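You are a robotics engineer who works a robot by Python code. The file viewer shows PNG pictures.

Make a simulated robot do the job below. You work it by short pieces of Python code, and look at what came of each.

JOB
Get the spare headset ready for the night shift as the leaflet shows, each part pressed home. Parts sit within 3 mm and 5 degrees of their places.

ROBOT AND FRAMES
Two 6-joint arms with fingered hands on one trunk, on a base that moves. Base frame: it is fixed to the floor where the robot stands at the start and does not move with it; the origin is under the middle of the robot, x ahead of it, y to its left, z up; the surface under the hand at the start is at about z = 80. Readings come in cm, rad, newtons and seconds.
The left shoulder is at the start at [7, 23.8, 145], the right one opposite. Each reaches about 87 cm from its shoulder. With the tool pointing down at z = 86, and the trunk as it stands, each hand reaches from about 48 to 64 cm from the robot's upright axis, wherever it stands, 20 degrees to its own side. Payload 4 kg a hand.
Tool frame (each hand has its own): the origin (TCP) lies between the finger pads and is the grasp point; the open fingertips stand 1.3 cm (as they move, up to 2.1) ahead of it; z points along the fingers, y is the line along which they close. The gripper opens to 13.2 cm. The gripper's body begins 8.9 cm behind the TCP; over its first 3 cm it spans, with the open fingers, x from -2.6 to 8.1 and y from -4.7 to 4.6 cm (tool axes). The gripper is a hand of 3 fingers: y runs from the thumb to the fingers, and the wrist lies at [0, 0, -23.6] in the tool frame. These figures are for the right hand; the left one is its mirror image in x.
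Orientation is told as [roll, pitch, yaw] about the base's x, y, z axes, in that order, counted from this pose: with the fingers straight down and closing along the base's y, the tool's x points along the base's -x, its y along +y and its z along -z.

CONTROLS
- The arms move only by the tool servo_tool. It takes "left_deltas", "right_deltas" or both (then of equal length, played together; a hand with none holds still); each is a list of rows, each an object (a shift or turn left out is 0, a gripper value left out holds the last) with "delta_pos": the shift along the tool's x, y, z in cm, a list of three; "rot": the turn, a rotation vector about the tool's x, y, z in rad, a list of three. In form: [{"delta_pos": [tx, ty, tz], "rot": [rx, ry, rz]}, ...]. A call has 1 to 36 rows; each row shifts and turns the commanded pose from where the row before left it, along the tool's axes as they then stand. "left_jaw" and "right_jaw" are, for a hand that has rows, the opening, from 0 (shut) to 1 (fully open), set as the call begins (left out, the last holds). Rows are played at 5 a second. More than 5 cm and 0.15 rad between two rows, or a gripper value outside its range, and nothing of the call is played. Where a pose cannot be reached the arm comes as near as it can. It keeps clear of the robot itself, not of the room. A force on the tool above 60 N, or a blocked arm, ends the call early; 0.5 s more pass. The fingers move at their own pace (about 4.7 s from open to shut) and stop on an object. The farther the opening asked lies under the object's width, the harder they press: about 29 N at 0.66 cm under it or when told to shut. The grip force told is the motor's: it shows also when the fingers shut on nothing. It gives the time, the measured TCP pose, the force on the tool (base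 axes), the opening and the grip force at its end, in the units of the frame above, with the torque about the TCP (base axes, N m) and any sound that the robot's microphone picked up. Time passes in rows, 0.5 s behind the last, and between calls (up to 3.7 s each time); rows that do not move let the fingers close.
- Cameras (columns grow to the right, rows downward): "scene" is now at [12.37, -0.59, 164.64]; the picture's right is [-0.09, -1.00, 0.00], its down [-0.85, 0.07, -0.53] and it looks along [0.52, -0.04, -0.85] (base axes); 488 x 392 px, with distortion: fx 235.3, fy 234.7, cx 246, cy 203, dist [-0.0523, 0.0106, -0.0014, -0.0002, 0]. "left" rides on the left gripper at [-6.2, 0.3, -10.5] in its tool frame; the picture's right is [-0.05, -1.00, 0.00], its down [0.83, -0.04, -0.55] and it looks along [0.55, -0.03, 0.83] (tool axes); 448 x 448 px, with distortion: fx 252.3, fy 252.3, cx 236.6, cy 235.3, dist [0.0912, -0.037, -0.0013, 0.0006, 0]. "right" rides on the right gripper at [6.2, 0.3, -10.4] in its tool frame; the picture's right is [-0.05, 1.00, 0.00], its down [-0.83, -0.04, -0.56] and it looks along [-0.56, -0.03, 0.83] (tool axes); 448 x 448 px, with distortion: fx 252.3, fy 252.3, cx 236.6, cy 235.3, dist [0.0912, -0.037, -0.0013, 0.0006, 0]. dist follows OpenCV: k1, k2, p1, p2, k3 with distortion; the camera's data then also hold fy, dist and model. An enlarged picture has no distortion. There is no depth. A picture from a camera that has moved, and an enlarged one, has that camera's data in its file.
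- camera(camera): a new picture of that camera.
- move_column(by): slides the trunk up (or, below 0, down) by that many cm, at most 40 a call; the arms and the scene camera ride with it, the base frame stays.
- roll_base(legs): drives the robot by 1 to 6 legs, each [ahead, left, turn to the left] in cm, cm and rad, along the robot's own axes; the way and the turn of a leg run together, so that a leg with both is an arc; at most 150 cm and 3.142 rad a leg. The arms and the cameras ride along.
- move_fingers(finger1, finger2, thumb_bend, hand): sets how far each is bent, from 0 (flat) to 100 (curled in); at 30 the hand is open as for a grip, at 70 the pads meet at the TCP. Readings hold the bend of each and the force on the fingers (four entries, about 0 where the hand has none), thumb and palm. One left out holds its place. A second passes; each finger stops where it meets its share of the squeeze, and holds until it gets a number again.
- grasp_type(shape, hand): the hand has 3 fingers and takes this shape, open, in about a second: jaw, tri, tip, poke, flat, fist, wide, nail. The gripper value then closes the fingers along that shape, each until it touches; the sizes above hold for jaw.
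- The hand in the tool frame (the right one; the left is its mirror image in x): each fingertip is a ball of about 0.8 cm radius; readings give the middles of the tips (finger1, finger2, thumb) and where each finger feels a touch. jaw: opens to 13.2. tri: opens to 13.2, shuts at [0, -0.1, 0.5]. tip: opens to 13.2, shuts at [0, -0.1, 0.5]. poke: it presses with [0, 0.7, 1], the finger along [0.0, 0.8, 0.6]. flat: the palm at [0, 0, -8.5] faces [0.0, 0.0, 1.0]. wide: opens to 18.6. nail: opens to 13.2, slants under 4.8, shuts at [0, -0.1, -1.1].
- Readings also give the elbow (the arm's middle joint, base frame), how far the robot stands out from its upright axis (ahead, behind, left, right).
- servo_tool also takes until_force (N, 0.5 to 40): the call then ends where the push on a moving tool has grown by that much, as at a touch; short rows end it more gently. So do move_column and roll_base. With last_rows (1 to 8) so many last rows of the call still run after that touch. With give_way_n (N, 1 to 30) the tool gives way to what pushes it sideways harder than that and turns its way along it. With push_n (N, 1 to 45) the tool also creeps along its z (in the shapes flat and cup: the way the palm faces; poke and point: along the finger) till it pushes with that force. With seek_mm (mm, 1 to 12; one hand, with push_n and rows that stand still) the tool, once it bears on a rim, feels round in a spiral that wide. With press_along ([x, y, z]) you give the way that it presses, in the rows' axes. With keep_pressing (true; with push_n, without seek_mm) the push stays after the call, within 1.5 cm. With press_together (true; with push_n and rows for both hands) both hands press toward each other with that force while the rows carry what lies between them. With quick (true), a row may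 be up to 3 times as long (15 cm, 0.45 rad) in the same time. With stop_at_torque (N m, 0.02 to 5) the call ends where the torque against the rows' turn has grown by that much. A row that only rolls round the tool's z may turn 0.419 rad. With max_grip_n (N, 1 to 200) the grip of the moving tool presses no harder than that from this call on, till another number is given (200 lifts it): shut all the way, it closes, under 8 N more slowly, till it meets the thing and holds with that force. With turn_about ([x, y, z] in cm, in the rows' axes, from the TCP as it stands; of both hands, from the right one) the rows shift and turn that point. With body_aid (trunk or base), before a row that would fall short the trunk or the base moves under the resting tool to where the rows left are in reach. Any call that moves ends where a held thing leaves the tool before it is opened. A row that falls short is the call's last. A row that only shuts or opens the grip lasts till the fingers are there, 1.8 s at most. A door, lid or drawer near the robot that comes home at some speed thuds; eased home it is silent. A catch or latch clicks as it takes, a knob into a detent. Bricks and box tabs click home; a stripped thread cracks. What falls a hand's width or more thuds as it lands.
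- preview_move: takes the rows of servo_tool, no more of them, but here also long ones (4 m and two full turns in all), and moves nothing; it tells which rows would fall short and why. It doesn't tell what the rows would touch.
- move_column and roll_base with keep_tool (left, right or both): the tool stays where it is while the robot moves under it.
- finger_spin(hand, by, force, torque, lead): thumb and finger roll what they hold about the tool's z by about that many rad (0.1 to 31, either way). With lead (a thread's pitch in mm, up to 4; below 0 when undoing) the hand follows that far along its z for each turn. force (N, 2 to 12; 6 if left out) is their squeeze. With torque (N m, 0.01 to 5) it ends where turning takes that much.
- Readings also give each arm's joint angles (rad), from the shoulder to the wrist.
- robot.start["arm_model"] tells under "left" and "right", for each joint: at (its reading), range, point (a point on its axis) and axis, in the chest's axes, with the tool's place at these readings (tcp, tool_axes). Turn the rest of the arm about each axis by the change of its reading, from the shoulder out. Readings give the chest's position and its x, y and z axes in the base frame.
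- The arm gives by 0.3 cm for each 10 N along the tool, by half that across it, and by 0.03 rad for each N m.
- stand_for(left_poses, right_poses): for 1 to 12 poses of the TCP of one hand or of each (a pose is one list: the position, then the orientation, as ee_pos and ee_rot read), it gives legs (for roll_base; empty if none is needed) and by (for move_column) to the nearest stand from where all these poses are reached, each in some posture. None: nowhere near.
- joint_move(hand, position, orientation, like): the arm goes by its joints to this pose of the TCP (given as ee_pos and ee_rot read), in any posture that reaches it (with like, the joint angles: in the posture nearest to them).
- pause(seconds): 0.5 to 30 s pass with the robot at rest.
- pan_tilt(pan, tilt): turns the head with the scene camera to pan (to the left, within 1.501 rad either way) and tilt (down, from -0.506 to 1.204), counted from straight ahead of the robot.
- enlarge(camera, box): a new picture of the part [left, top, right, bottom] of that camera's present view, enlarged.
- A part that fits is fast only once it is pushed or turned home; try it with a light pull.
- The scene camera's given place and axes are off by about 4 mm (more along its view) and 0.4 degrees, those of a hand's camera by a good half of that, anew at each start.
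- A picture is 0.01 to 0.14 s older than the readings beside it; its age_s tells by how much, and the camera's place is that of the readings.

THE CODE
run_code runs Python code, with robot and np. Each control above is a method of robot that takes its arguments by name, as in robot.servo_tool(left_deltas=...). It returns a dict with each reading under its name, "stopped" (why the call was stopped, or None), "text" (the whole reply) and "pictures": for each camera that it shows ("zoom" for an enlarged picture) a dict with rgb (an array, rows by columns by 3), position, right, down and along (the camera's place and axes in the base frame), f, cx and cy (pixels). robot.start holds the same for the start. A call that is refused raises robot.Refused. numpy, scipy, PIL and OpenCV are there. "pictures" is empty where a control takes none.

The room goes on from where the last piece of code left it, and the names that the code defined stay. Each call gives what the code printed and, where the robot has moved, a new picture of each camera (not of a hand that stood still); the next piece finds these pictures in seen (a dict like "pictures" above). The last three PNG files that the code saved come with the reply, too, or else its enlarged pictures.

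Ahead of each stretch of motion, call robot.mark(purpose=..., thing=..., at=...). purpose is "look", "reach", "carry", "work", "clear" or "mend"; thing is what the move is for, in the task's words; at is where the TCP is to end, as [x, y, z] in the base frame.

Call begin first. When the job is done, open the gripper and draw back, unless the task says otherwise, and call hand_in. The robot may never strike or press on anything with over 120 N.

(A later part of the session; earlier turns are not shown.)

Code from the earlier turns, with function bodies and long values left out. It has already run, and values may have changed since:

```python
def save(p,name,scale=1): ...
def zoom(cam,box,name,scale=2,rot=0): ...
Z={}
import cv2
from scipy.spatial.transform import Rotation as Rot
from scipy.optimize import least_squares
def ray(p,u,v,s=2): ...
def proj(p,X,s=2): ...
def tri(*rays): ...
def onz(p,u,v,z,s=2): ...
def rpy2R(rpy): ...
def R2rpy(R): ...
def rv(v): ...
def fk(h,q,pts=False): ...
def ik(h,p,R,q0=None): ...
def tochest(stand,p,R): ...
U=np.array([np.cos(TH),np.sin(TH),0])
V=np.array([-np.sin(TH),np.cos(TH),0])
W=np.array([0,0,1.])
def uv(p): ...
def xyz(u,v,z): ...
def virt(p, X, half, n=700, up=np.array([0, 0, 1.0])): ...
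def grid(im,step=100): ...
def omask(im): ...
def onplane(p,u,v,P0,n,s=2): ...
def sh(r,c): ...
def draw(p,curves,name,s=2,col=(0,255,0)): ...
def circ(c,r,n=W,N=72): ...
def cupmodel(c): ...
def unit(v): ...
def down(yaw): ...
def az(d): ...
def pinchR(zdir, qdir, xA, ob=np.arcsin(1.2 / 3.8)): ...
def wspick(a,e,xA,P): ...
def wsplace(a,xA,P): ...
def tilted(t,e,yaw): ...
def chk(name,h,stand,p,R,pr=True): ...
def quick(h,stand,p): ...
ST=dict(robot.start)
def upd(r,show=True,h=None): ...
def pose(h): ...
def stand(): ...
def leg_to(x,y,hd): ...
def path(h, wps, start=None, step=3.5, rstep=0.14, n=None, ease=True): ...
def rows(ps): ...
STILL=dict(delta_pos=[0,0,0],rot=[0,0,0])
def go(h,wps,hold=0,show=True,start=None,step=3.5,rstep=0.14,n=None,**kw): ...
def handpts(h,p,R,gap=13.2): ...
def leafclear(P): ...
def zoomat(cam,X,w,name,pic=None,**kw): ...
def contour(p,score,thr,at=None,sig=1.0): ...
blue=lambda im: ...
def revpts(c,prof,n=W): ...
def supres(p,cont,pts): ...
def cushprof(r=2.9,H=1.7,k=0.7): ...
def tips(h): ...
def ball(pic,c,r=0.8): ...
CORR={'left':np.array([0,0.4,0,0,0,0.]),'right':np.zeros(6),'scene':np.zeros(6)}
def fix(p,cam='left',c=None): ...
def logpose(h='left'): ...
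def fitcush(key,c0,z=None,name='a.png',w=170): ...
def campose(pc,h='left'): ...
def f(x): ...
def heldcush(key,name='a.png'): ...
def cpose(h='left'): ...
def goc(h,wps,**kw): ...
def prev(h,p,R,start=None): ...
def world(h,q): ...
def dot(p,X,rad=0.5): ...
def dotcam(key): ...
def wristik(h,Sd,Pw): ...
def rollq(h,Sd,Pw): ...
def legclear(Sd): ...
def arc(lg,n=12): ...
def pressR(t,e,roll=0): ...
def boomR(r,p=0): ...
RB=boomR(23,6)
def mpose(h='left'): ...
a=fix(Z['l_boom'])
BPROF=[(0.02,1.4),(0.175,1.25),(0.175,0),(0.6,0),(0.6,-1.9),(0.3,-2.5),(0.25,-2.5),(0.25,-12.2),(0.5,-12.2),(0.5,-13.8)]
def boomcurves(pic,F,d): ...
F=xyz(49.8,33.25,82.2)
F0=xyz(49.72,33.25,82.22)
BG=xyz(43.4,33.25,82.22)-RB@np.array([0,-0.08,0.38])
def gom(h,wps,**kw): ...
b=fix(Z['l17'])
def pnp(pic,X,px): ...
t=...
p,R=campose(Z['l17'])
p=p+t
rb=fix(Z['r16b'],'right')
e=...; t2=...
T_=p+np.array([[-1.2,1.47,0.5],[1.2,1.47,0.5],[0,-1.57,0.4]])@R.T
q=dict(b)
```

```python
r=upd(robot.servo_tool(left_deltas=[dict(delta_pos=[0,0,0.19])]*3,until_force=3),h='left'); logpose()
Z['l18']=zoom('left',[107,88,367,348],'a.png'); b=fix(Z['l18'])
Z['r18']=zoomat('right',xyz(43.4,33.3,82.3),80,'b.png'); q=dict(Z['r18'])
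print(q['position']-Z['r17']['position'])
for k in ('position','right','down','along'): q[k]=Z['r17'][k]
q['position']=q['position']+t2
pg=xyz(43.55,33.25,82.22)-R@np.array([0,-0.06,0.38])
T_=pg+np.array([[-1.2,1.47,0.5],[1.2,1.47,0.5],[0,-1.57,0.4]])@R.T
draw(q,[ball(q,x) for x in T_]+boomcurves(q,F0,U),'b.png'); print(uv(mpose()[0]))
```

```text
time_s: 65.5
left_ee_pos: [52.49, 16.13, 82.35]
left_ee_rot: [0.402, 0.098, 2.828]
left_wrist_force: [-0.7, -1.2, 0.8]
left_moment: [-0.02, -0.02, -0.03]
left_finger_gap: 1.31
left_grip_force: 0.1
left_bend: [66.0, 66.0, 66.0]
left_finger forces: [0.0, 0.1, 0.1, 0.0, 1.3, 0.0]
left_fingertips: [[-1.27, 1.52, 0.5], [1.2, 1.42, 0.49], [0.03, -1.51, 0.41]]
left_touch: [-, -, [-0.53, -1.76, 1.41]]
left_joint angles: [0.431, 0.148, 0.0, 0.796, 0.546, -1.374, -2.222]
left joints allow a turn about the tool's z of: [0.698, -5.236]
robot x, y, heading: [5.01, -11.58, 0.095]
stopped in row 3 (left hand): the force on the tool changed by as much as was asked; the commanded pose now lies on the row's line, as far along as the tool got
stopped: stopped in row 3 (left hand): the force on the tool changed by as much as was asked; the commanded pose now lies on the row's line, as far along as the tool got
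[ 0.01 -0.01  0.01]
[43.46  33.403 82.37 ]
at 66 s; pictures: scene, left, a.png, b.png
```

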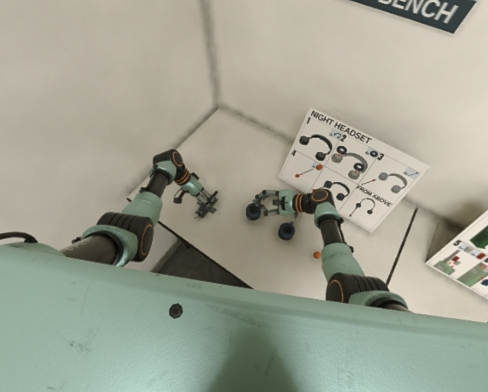

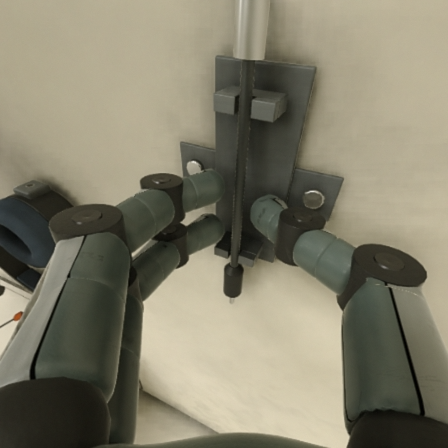

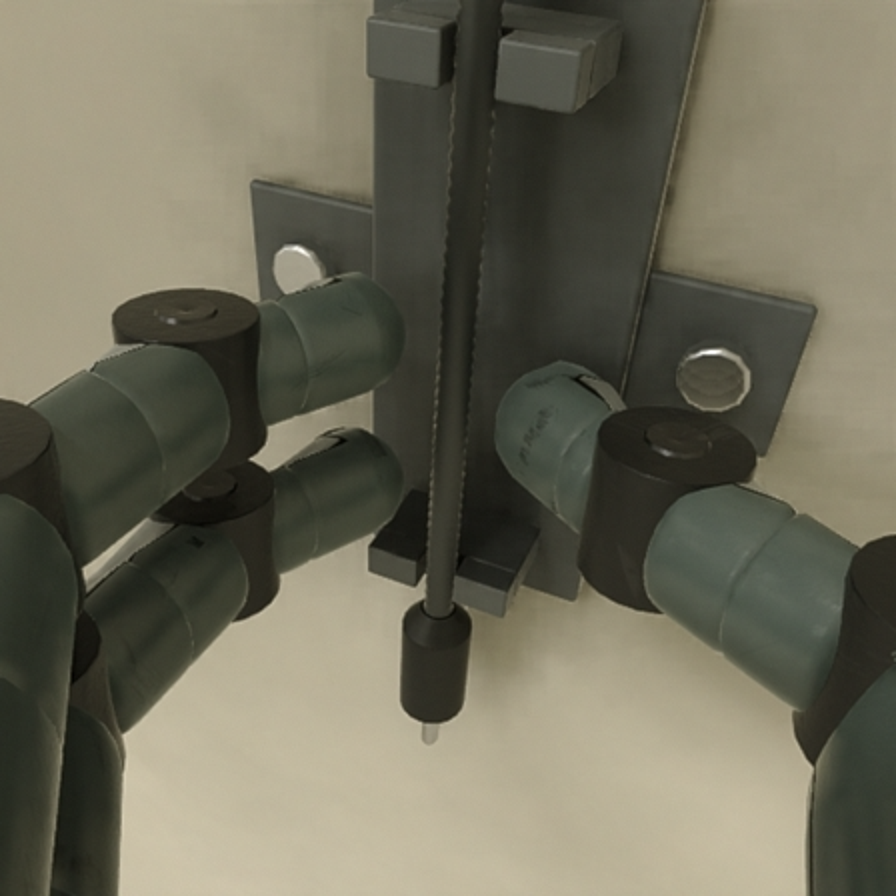

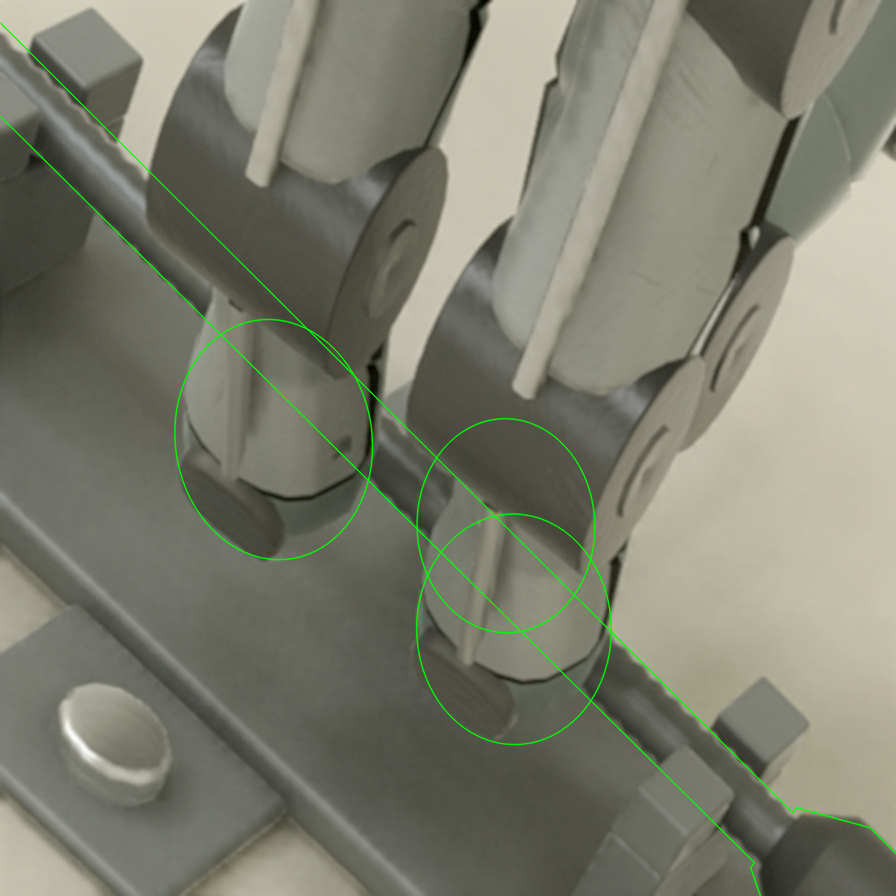

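```python
r=upd(robot.servo_tool(left_deltas=[dict(delta_pos=[0,0,-0.15])]+[STILL]*5,left_jaw=0.0,max_grip_n=28),h='left'); logpose()
Z['l19']=zoom('left',[107,88,367,348],'a.png')
Z['r19']=zoomat('right',xyz(44,33.3,82.1),140,'b.png'); q=dict(Z['r19'])
for k in ('position','right','down','along'): q[k]=Z['r17'][k]
q['position']=q['position']+t2; draw(q,boomcurves(q,F0,U),'b.png'); print(uv(mpose()[0]))
```

```text
time_s: 67.0
left_ee_pos: [52.5, 16.15, 82.56]
left_ee_rot: [0.402, 0.1, 2.828]
left_wrist_force: [-0.4, 0.4, 7.1]
left_mean force: [0.24, 0.02, 3.65]
left_moment: [0.0, 0.09, 0.04]
left_finger_gap: 0.03
left_grip_force: 28.0
left_bend: [71.0, 72.0, 74.0]
left_finger forces: [9.6, 14.5, 0.1, 0.0, 37.5, 0.1]
left_fingertips: [[-1.11, 0.46, 0.4], [1.24, 0.38, 0.42], [-0.02, -0.19, 0.11]]
left_touch: [[-1.14, 0.09, 0.66], [1.12, 0.04, 0.95], [0.32, -0.19, 0.94]]
left_joint angles: [0.429, 0.15, 0.0, 0.808, 0.548, -1.382, -2.215]
left joints allow a turn about the tool's z of: [0.698, -5.236]
robot x, y, heading: [5.01, -11.58, 0.095]
stopped: None
[43.57  33.423 82.661]
at 67 s; pictures: scene, left, a.png, b.png
```

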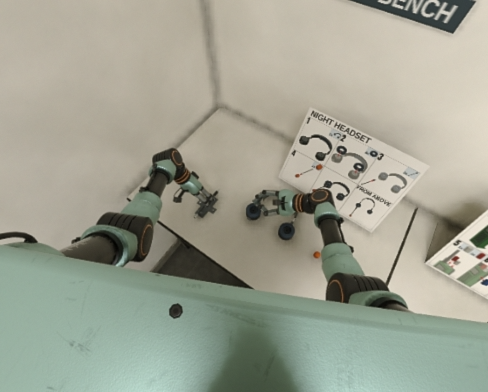

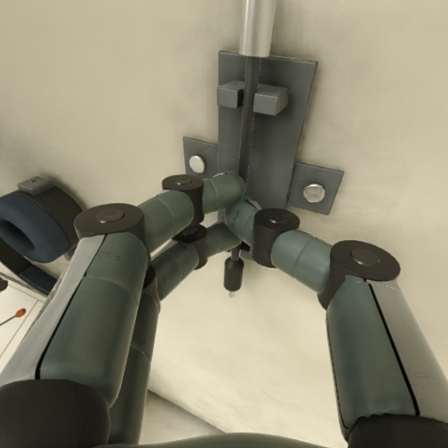

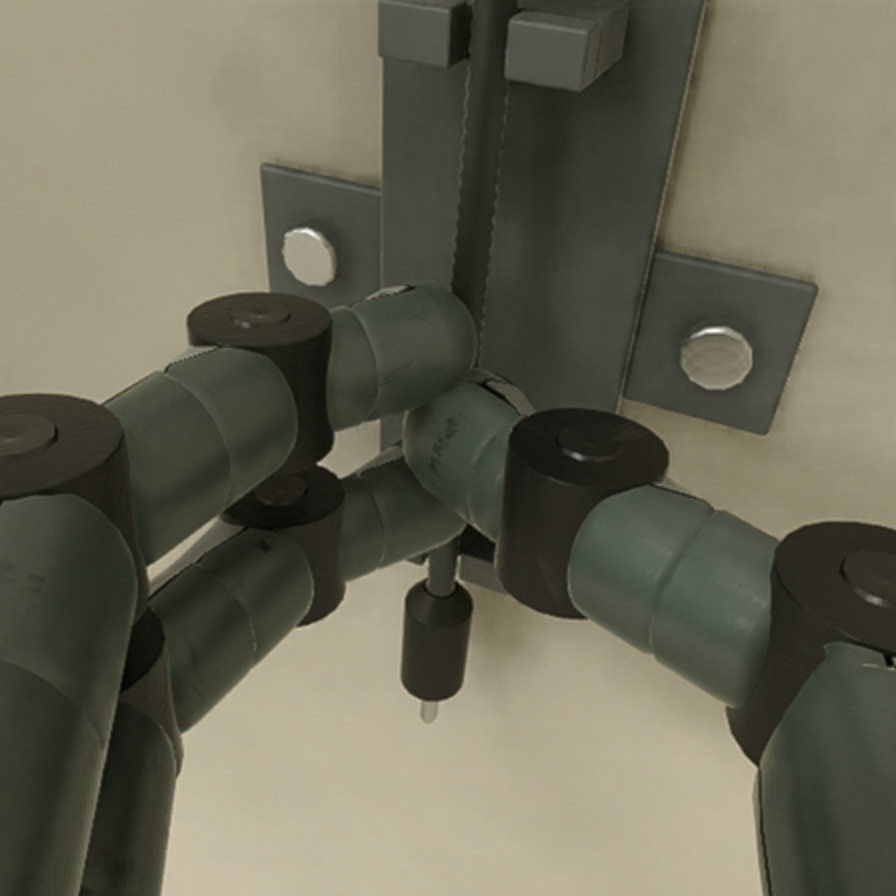

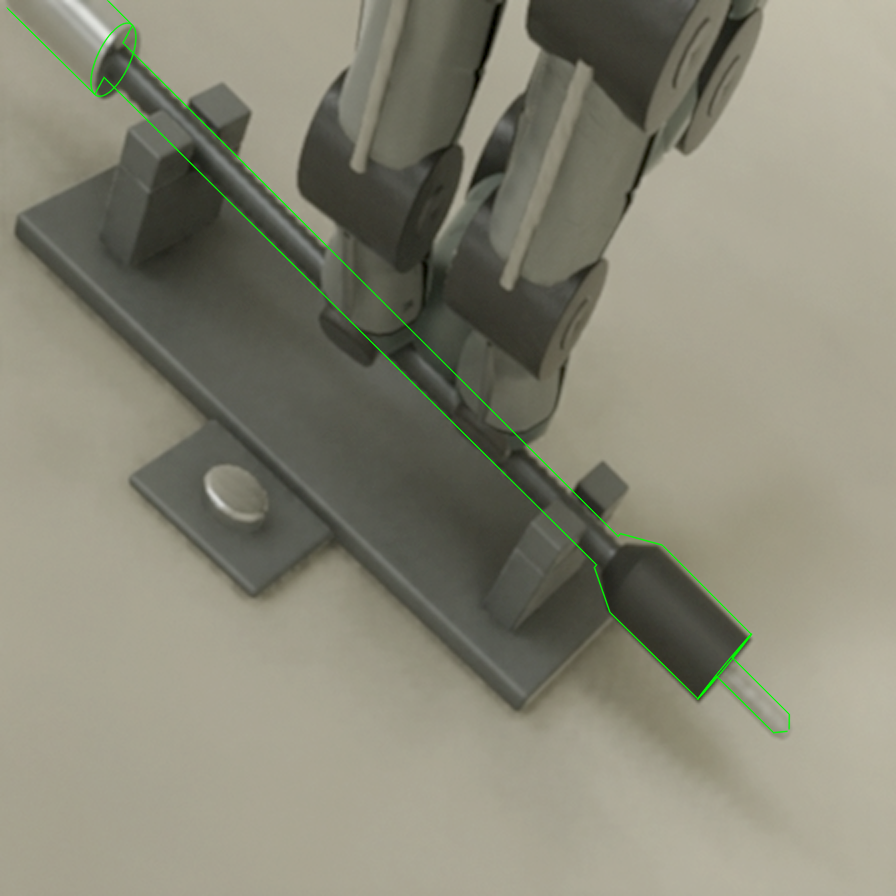

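```python
print(ST['right_fingertips'],ST['right_finger forces'])
robot.mark(purpose="mend",thing="microphone boom",at=list(map(float,BG)))
RB=boomR(26,0)
p,R=mpose()
r=gom('left',[(p-0.3*R[:,2],R),(xyz(43.4,34.9,86.4),RB)],step=1.5,left_jaw=0.15,show=False)
r=upd(robot.grasp_type(shape='nail',hand='left'),False); print(ST['left_fingertips'])
p,R=mpose()
r=gom('left',[(xyz(43.4,33.25,81.97)-2.6*RB[:,2],RB)],n=22,left_jaw=0.12)
Z['l20']=zoom('left',[107,88,367,348],'a.png')
Z['r20']=zoomat('right',xyz(44,33.3,82.1),140,'b.png')
Z['s20']=zoomat('scene',xyz(44,33,83.5),50,'c.png')
```

```text
[[1.19, 0.31, 0.48], [-1.18, 0.23, 0.52], [-0.01, -0.48, 0.29]] [0.0, 0.0, 0.0, 0.1, 0.0, 0.0]
aim [43.4 34.9 86.4] err uvz [ 0.009  0.053 -0.09 ] rot err [-0.001 -0.002 -0.001]
mean: at [43.348 34.931 86.288] err [-0.052  0.031 -0.112] rot err [-0.001 -0.002 -0.   ]
[[-1.21, 7.2, 0.66], [1.28, 7.29, 0.56], [-0.01, -7.42, 0.57]]
time_s: 75.7
left_ee_pos: [52.5, 17.08, 84.3]
left_ee_rot: [0.459, -0.005, 2.778]
left_wrist_force: [0.1, 0.5, 0.3]
left_moment: [0.02, 0.01, 0.03]
left_finger_gap: 1.68
left_grip_force: 0.1
left_bend: [71.0, 71.0, 55.0]
left_finger forces: [0.1, 0.0, 0.1, 0.0, 0.1, 0.1]
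left_fingertips: [[-1.19, 1.61, -1.15], [1.14, 1.56, -1.1], [-0.05, -1.73, -1.15]]
left_joint angles: [0.59, 0.155, 0.0, 0.583, 0.513, -1.463, -2.265]
left joints allow a turn about the tool's z of: [0.698, -5.236]
robot x, y, heading: [5.01, -11.58, 0.095]
stopped: None
aim [43.4   34.39  84.307] err uvz [-0.146 -0.081 -0.007] rot err [-0.003  0.007 -0.008]
mean: at [43.236 34.335 84.265] err [-0.164 -0.054 -0.041] rot err [-0.003  0.007 -0.008]
at 76 s; pictures: scene, left, a.png, b.png, c.png
```

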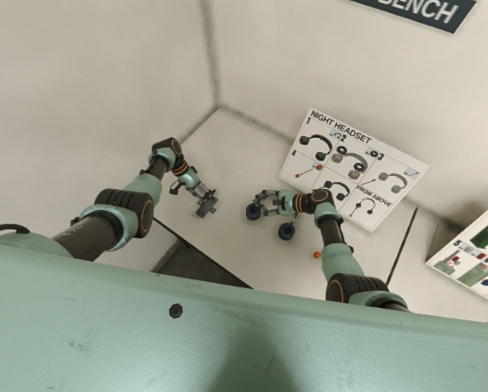

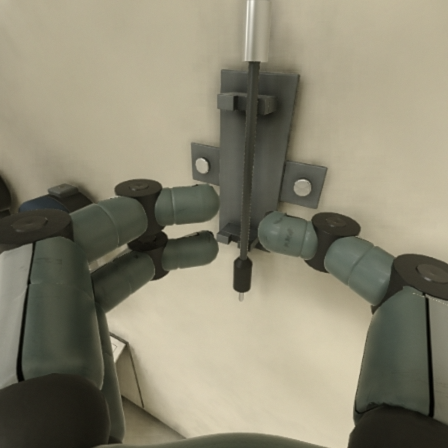

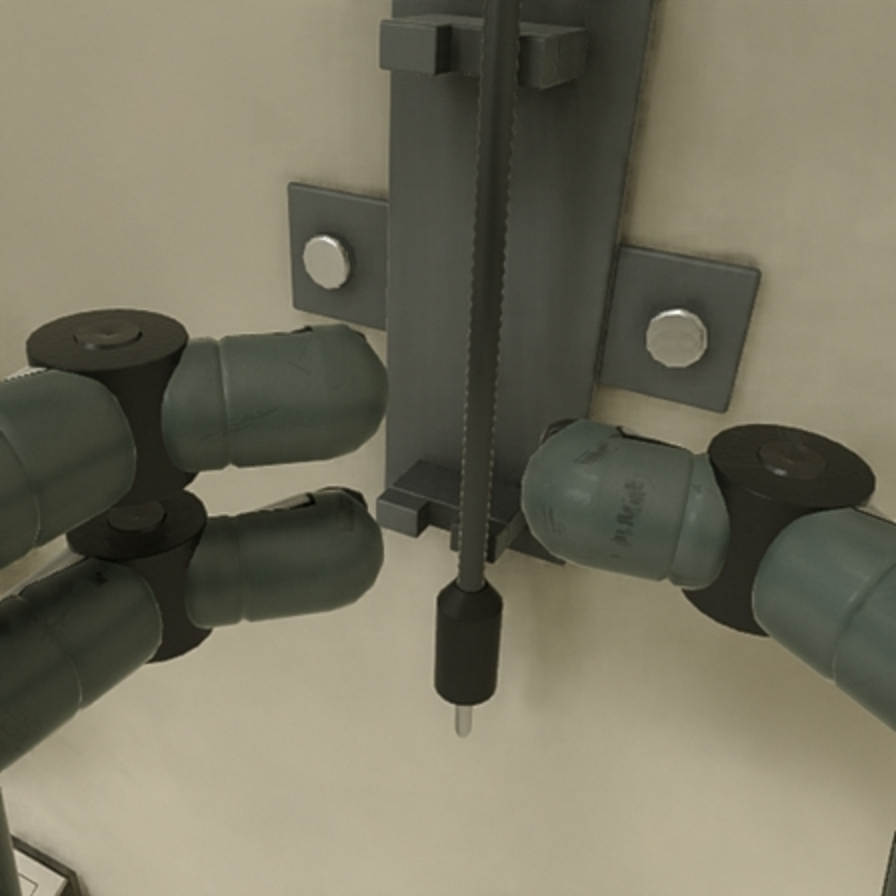

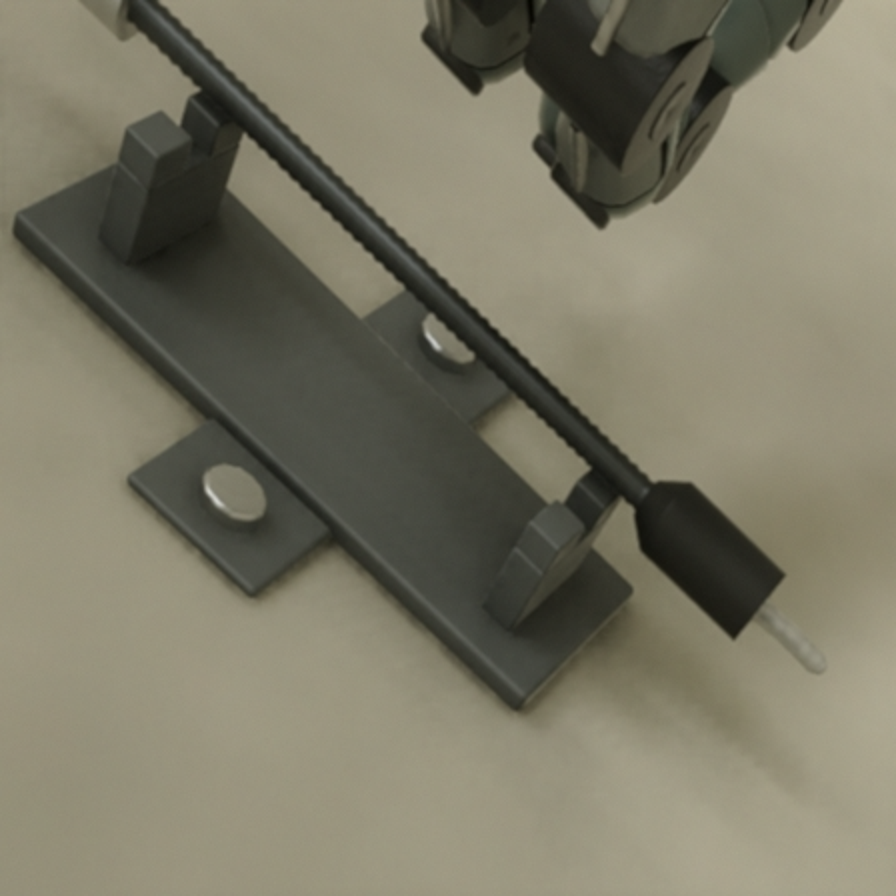

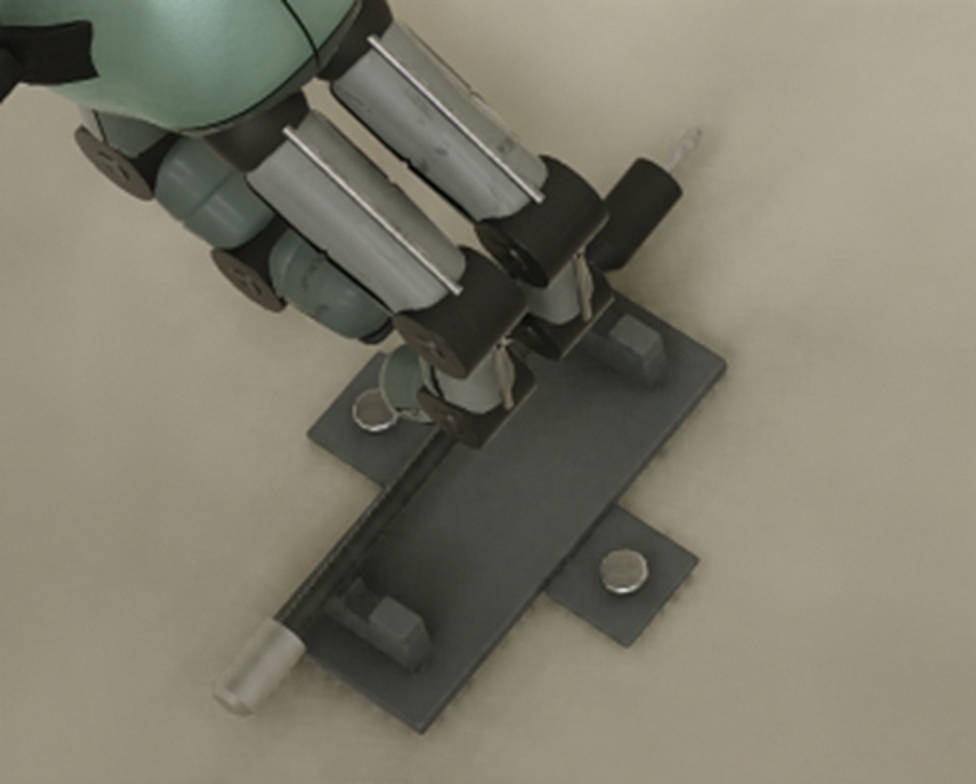

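```python
Z['l21']=zoom('left',[107,88,367,348],'a.png')
Z['r21']=zoomat('right',xyz(44,33.8,82.5),150,'b.png')
Z['l21m']=zoom('left',[200,0,320,120],'c.png')
print(np.abs(cv2.GaussianBlur(Z['l21']['rgb'].astype('float32'),(0,0),1.5)-cv2.GaussianBlur(Z['l20']['rgb'].astype('float32'),(0,0),1.5)).max())
CORR['left'][2]+=0.27
# holder points, lowered to the felt plate height
DZ=xyz(0.0,0,-0.25)
HP={k:xyz(*v)+DZ for k,v in dict(scr1=(42.685,36.462,80.82),scr2=(42.671,30.039,80.82),c1=(43.852,37.432,80.48),c2=(41.515,37.419,80.48),c4=(41.525,29.09,80.48),c3=(43.85,29.09,80.48)).items()}
b=fix(Z['l21']); t,e=pnp(b,[HP[k] for k in('scr1','scr2','c1','c2','c4')],[(677,338),(326,262),(727,411),(760,269),(288,183)]); print(uv(t),e); b['position']=b['position']+t
bm=fix(Z['l21m']); bm['position']=b['position']
q=dict(Z['r21'])
for k in ('position','right','down','along'): q[k]=Z['r17'][k]
q['position']=q['position']+t2+DZ
draw(q,boomcurves(q,F0+DZ,U)+[np.array([x]) for x in HP.values()],'b.png');
```

```text
24.035675
[-0.01  -0.05  -0.063] [-0.984  0.174 -0.647 -1.899 -0.582  0.81   0.923  1.158  1.303 -0.621]
at 76 s; pictures: a.png, c.png, b.png
```

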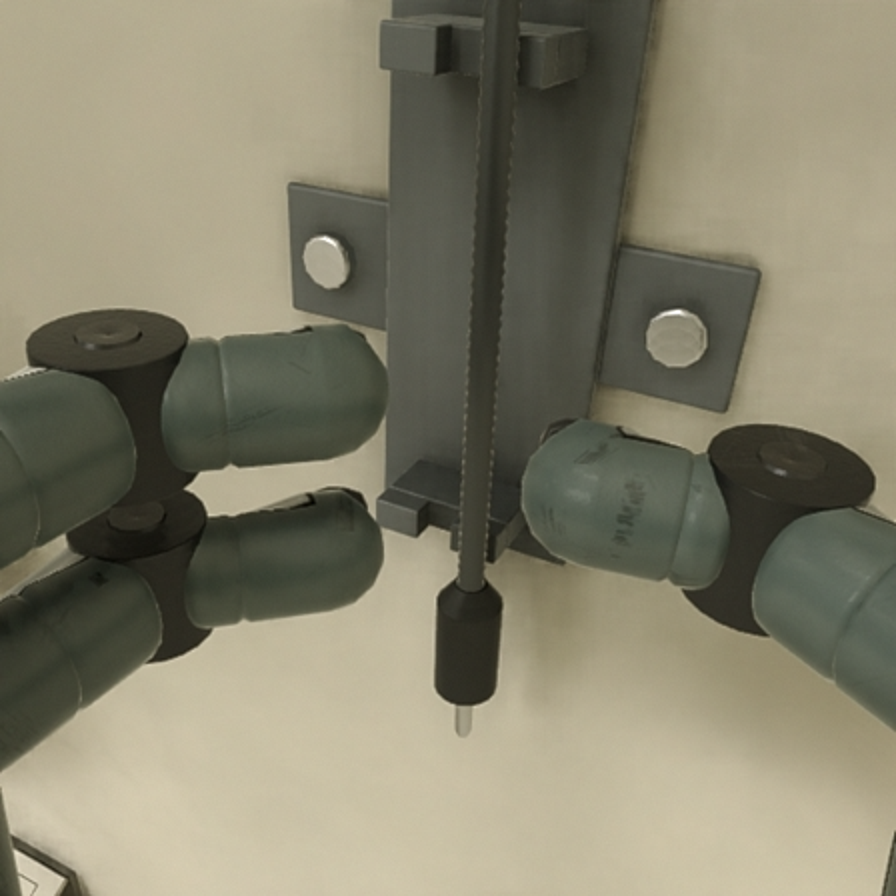

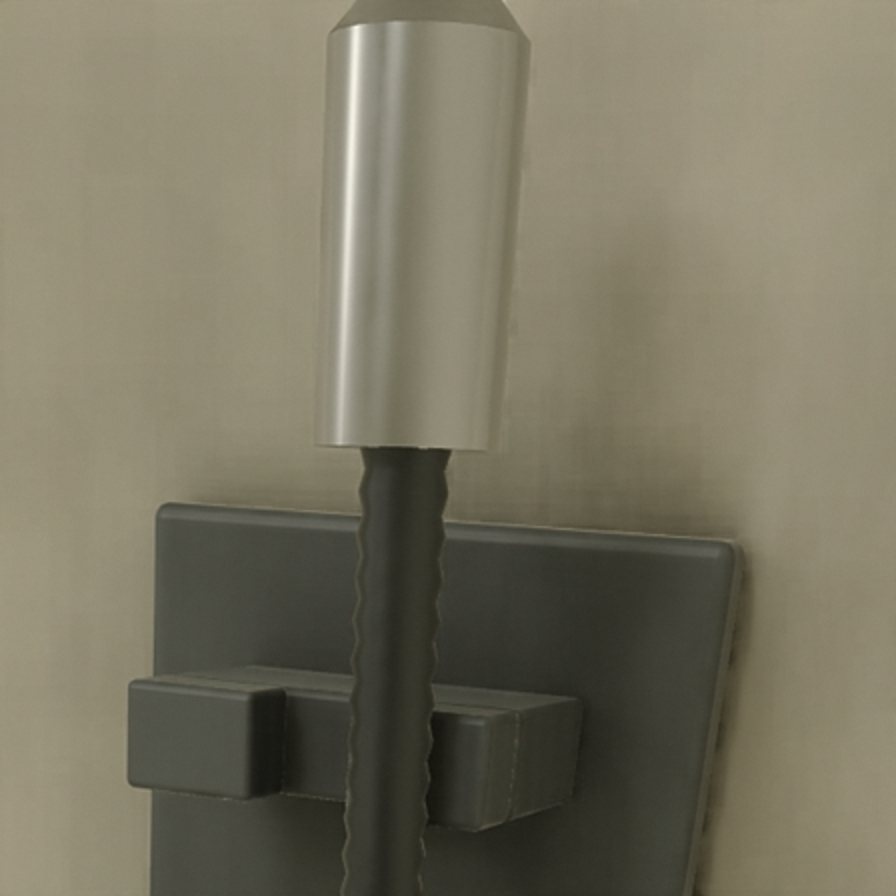

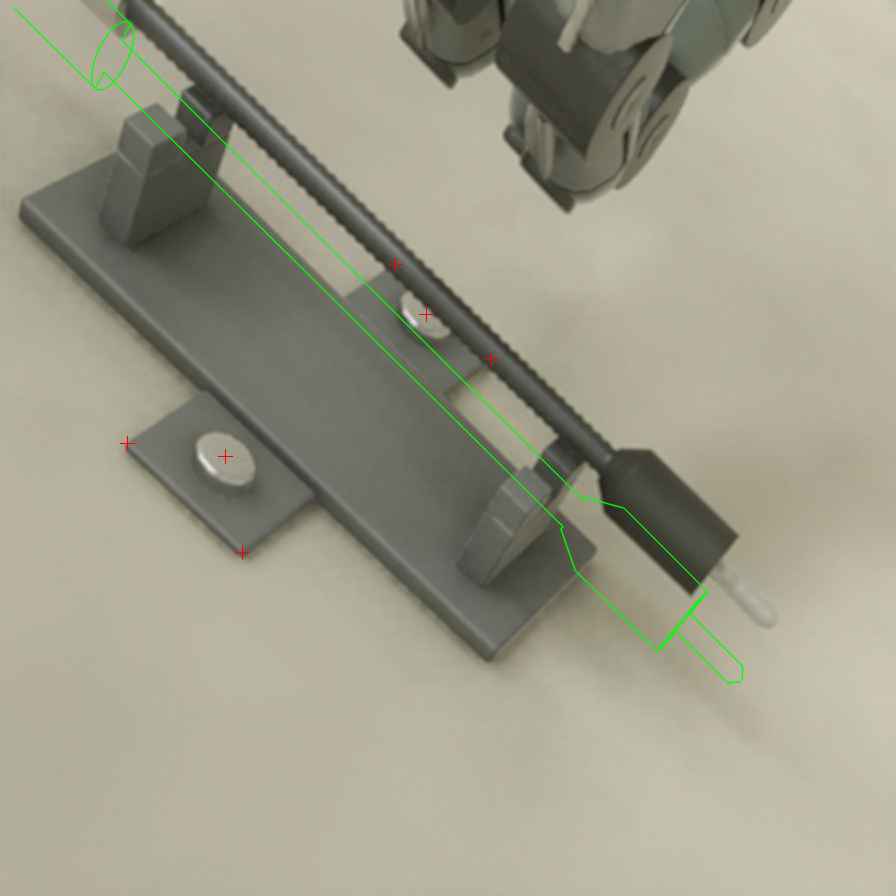

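```python
def fitboom(pts,lines,F,d=U):
    # pts: (pic,h,u,v) axis point at h; lines: (pic,u,v) any point on the axis
    def un(x): return x[:3],unit(U+x[3]*V+x[4]*W)
    def g(x):
        F,d=un(x); out=[]
        for pic,h,u,v in pts:
            o,r_=ray(pic,u,v); out+=list(np.cross(F+h*d-o,r_))
        for pic,u,v in lines:
            o,r_=ray(pic,u,v); out.append((F-o)@unit(np.cross(d,r_)))
        return np.array(out)
    s=least_squares(g,list(F)+[0,0]); print('boom face',uv(s.x[:3]),'yaw,pitch deg',np.degrees(s.x[3:]),'res',np.abs(s.fun).max()); return un(s.x)
q20=dict(Z['r20'])
for k in ('position','right','down','along'): q20[k]=q[k]
F,d=fitboom([(b,1.25,463,729),(b,0,465,680),(q20,0,759,606),(q20,1.25,815,662),(bm,-12.2,407,440)],[(b,502.5,0),(b,476,500),(q20,400,258),(q20,150,19)],F0)
draw(b,boomcurves(b,F,d),'a.png'); draw(q20,boomcurves(q20,F,d),'b.png')
p,R=campose(Z['l21']); p=p+t; print(uv(p),uv(mpose()[0]))
G=F-6.3*d; print('rod in tool',R.T@(G-p),R.T@d)
T_=p+np.array(ST['left_fingertips'])@R.T
draw(q20,boomcurves(q20,F,d)+[ball(q20,x) for x in T_],'b.png');draw(b,boomcurves(b,F,d)+[ball(b,x) for x in T_],'a.png');
```

```text
boom face [49.507 34.208 82.482] yaw,pitch deg [1.455 0.287] res 0.03664379035517218
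[43.207 34.312 84.168] [43.236 34.335 84.265]
rod in tool [ 0.015 -0.524  1.658] [ 0.999 -0.026 -0.025]
at 76 s; pictures: b.png, a.png
```

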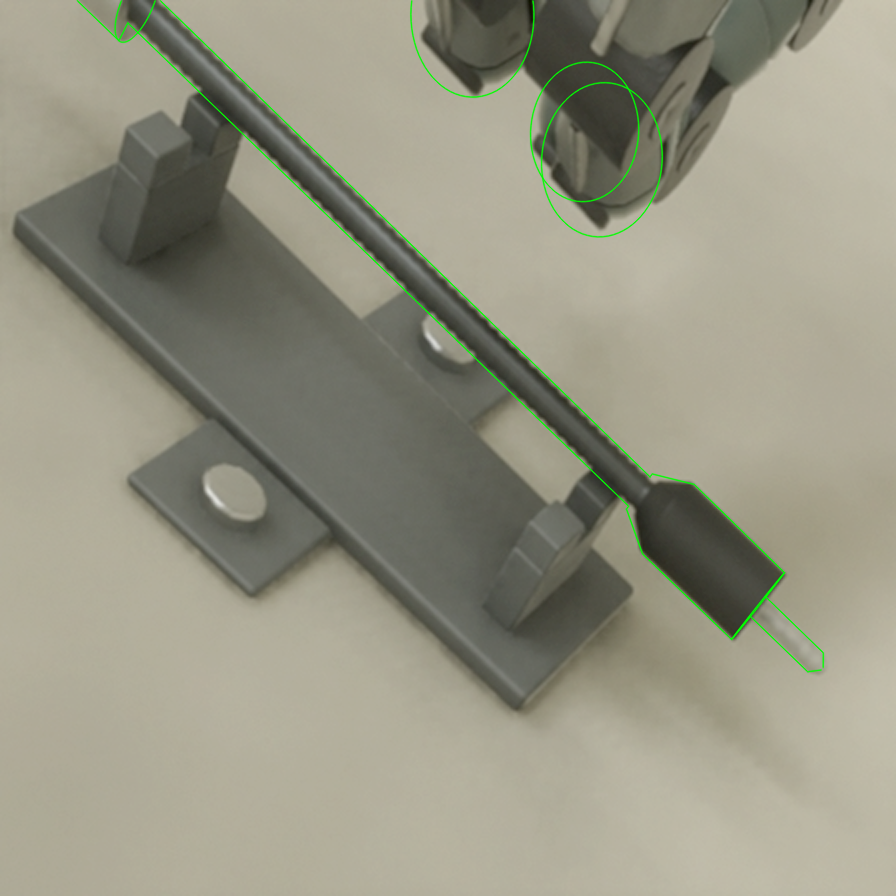

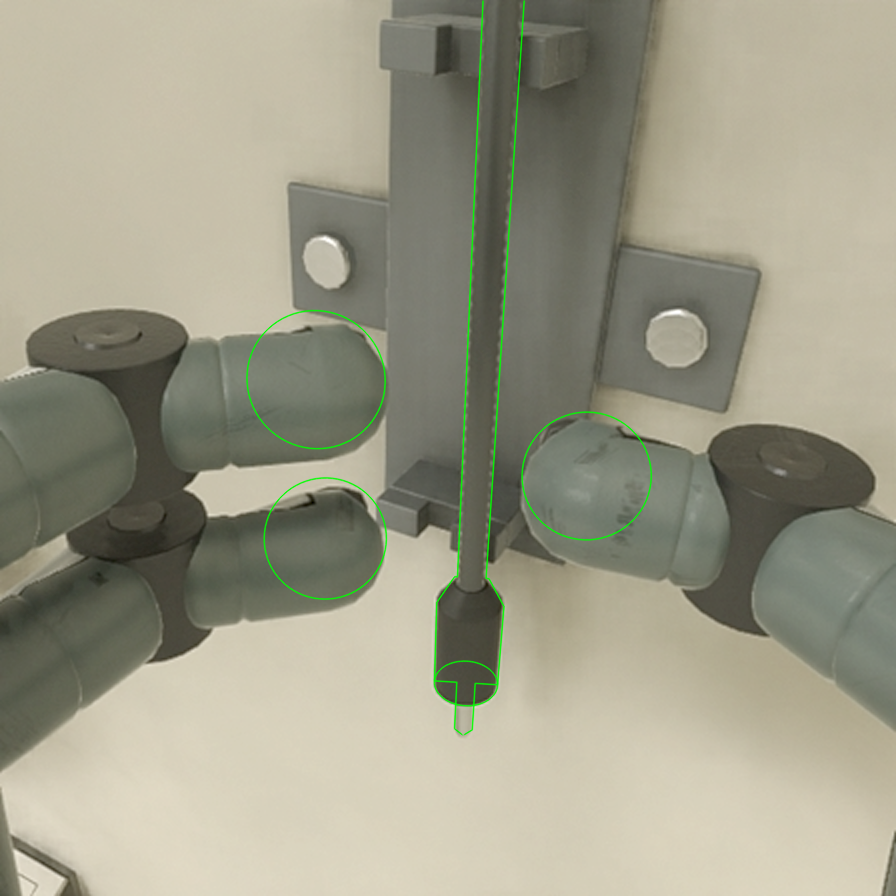

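```python
robot.mark(purpose="reach",thing="microphone boom",at=list(map(float,G+0.7*R[:,2])))
rs=[dict(delta_pos=[0,-0.25,0.4],rot=[0,0.01,-0.012]),dict(delta_pos=[0,-0.21,0.7],rot=[0,0.011,-0.013]),dict(delta_pos=[0,0,0.7]),dict(delta_pos=[0,0,0.45]),dict(delta_pos=[0,0,0.25])]
t_=robot.preview_move(left_deltas=rs)['text']; print(t_); assert t_.startswith('every')
r=upd(robot.servo_tool(left_deltas=rs),h='left'); logpose()
Z['l22']=zoom('left',[107,88,367,348],'a.png'); b=fix(Z['l22'])
Z['r22']=zoomat('right',xyz(44,33.8,82.5),120,'b.png'); q22=dict(Z['r22'])
for k in ('position','right','down','along'): q22[k]=q[k]
print(Z['r22']['position']-Z['r17']['position'])
p,R=mpose(); print('rod in tool',R.T@(G-p),R.T@d)
T_=p+np.array(ST['left_fingertips'])@R.T
draw(q22,boomcurves(q22,F,d)+[ball(q22,x) for x in T_],'b.png');draw(b,boomcurves(b,F,d),'a.png');
```

```text
every row is in reach
left fingertips at the last pose, as now bent (base frame): [[50.9, 15.9, 83.5], [53.1, 15.1, 83.5], [53.0, 18.4, 82.1]]
time_s: 77.8
left_ee_pos: [52.21, 16.42, 81.75]
left_ee_rot: [0.451, 0.008, 2.808]
left_wrist_force: [-1.1, 0.5, -0.8]
left_moment: [0.04, 0.02, -0.01]
left_finger_gap: 1.68
left_grip_force: 0.0
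left_bend: [71.0, 71.0, 55.0]
left_finger forces: [0.0, 0.0, 0.0, 0.1, 0.0, 0.0]
left_fingertips: [[-1.19, 1.61, -1.15], [1.14, 1.56, -1.1], [-0.05, -1.73, -1.15]]
left_joint angles: [0.632, 0.141, 0.0, 0.419, 0.52, -1.33, -2.297]
left joints allow a turn about the tool's z of: [0.698, -5.411]
robot x, y, heading: [5.01, -11.58, 0.095]
stopped: None
[0.01 0.   0.  ]
rod in tool [-0.04  -0.105 -0.854] [ 1.    -0.003  0.   ]
at 78 s; pictures: scene, left, b.png, a.png
```

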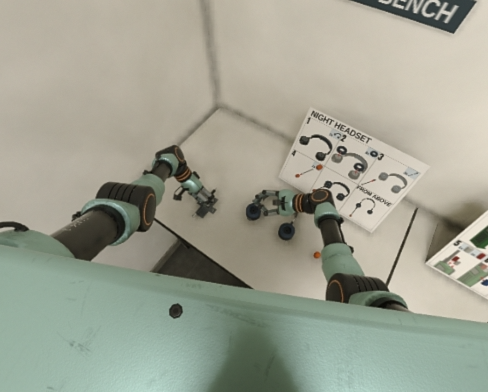

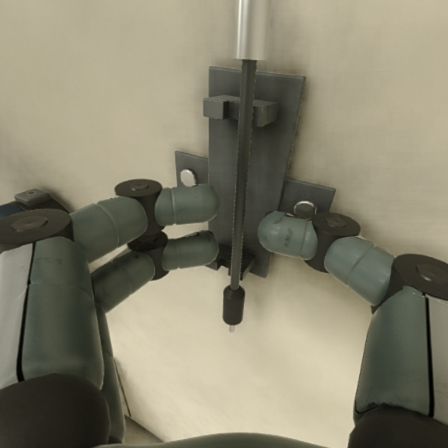

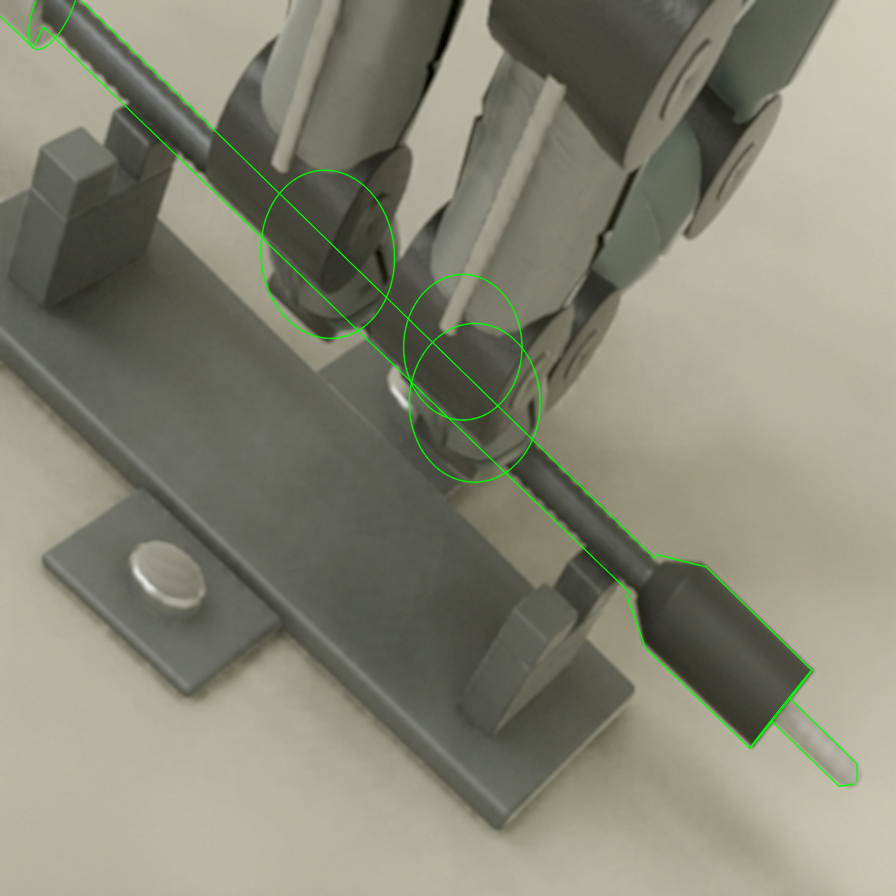

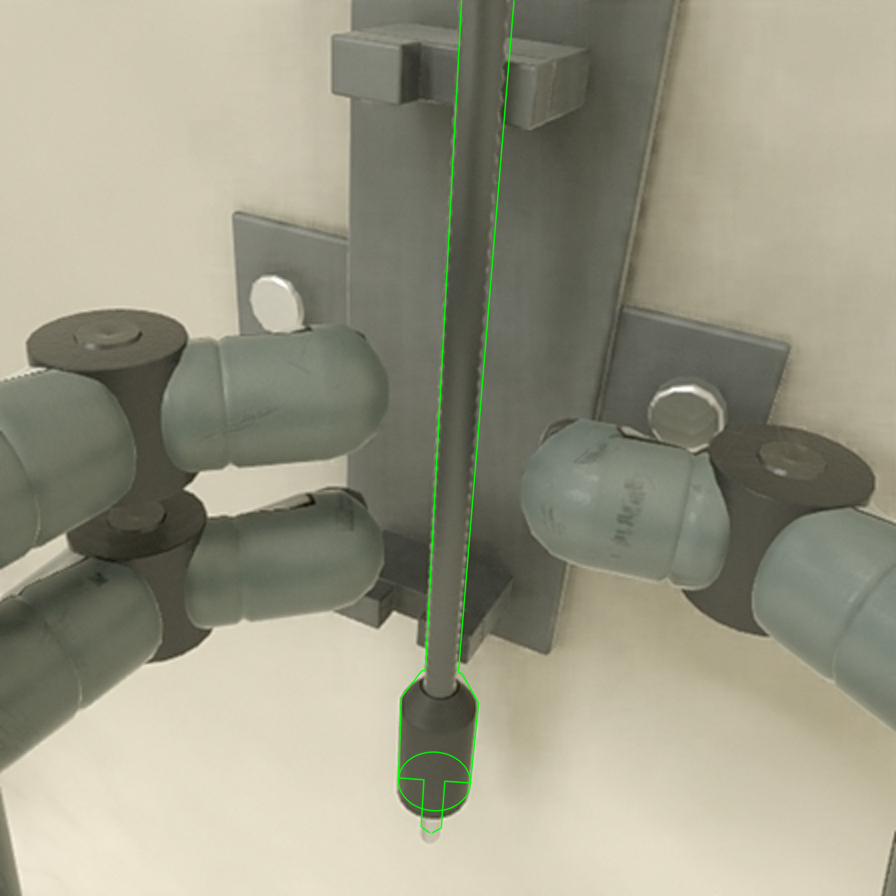

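```python
r=upd(robot.servo_tool(left_deltas=[STILL]*2,left_jaw=0.0,max_grip_n=12),h='left'); logpose()
Z['l23']=zoom('left',[107,88,367,348],'a.png'); b=fix(Z['l23'])
Z['l23z']=zoom('left',[185,170,300,285],'c.png')
Z['r23']=zoomat('right',xyz(44,33.8,82.5),120,'b.png'); q22=dict(Z['r23'])
for k in ('position','right','down','along'): q22[k]=q[k]
draw(q22,boomcurves(q22,F,d),'b.png');
```

```text
time_s: 79.2
left_ee_pos: [52.22, 16.38, 81.79]
left_ee_rot: [0.451, 0.008, 2.808]
left_wrist_force: [0.2, 0.3, 2.5]
left_mean force: [-0.09, -0.11, 0.46]
left_moment: [0.01, 0.0, -0.06]
left_finger_gap: 0.05
left_grip_force: 5.1
left_bend: [75.0, 75.0, 89.0]
left_finger forces: [2.2, 2.2, 0.1, 0.0, 3.6, 0.1]
left_fingertips: [[-1.18, 0.69, -1.11], [1.19, 0.7, -1.12], [0.0, -0.98, -1.17]]
left_touch: [[-1.21, 0.08, -0.8], [1.11, 0.01, -0.75], [-0.05, -0.34, -0.73]]
left_joint angles: [0.634, 0.141, 0.0, 0.419, 0.52, -1.33, -2.297]
left joints allow a turn about the tool's z of: [0.698, -5.411]
robot x, y, heading: [5.01, -11.58, 0.095]
stopped: None
at 79 s; pictures: scene, left, a.png, c.png, b.png
```

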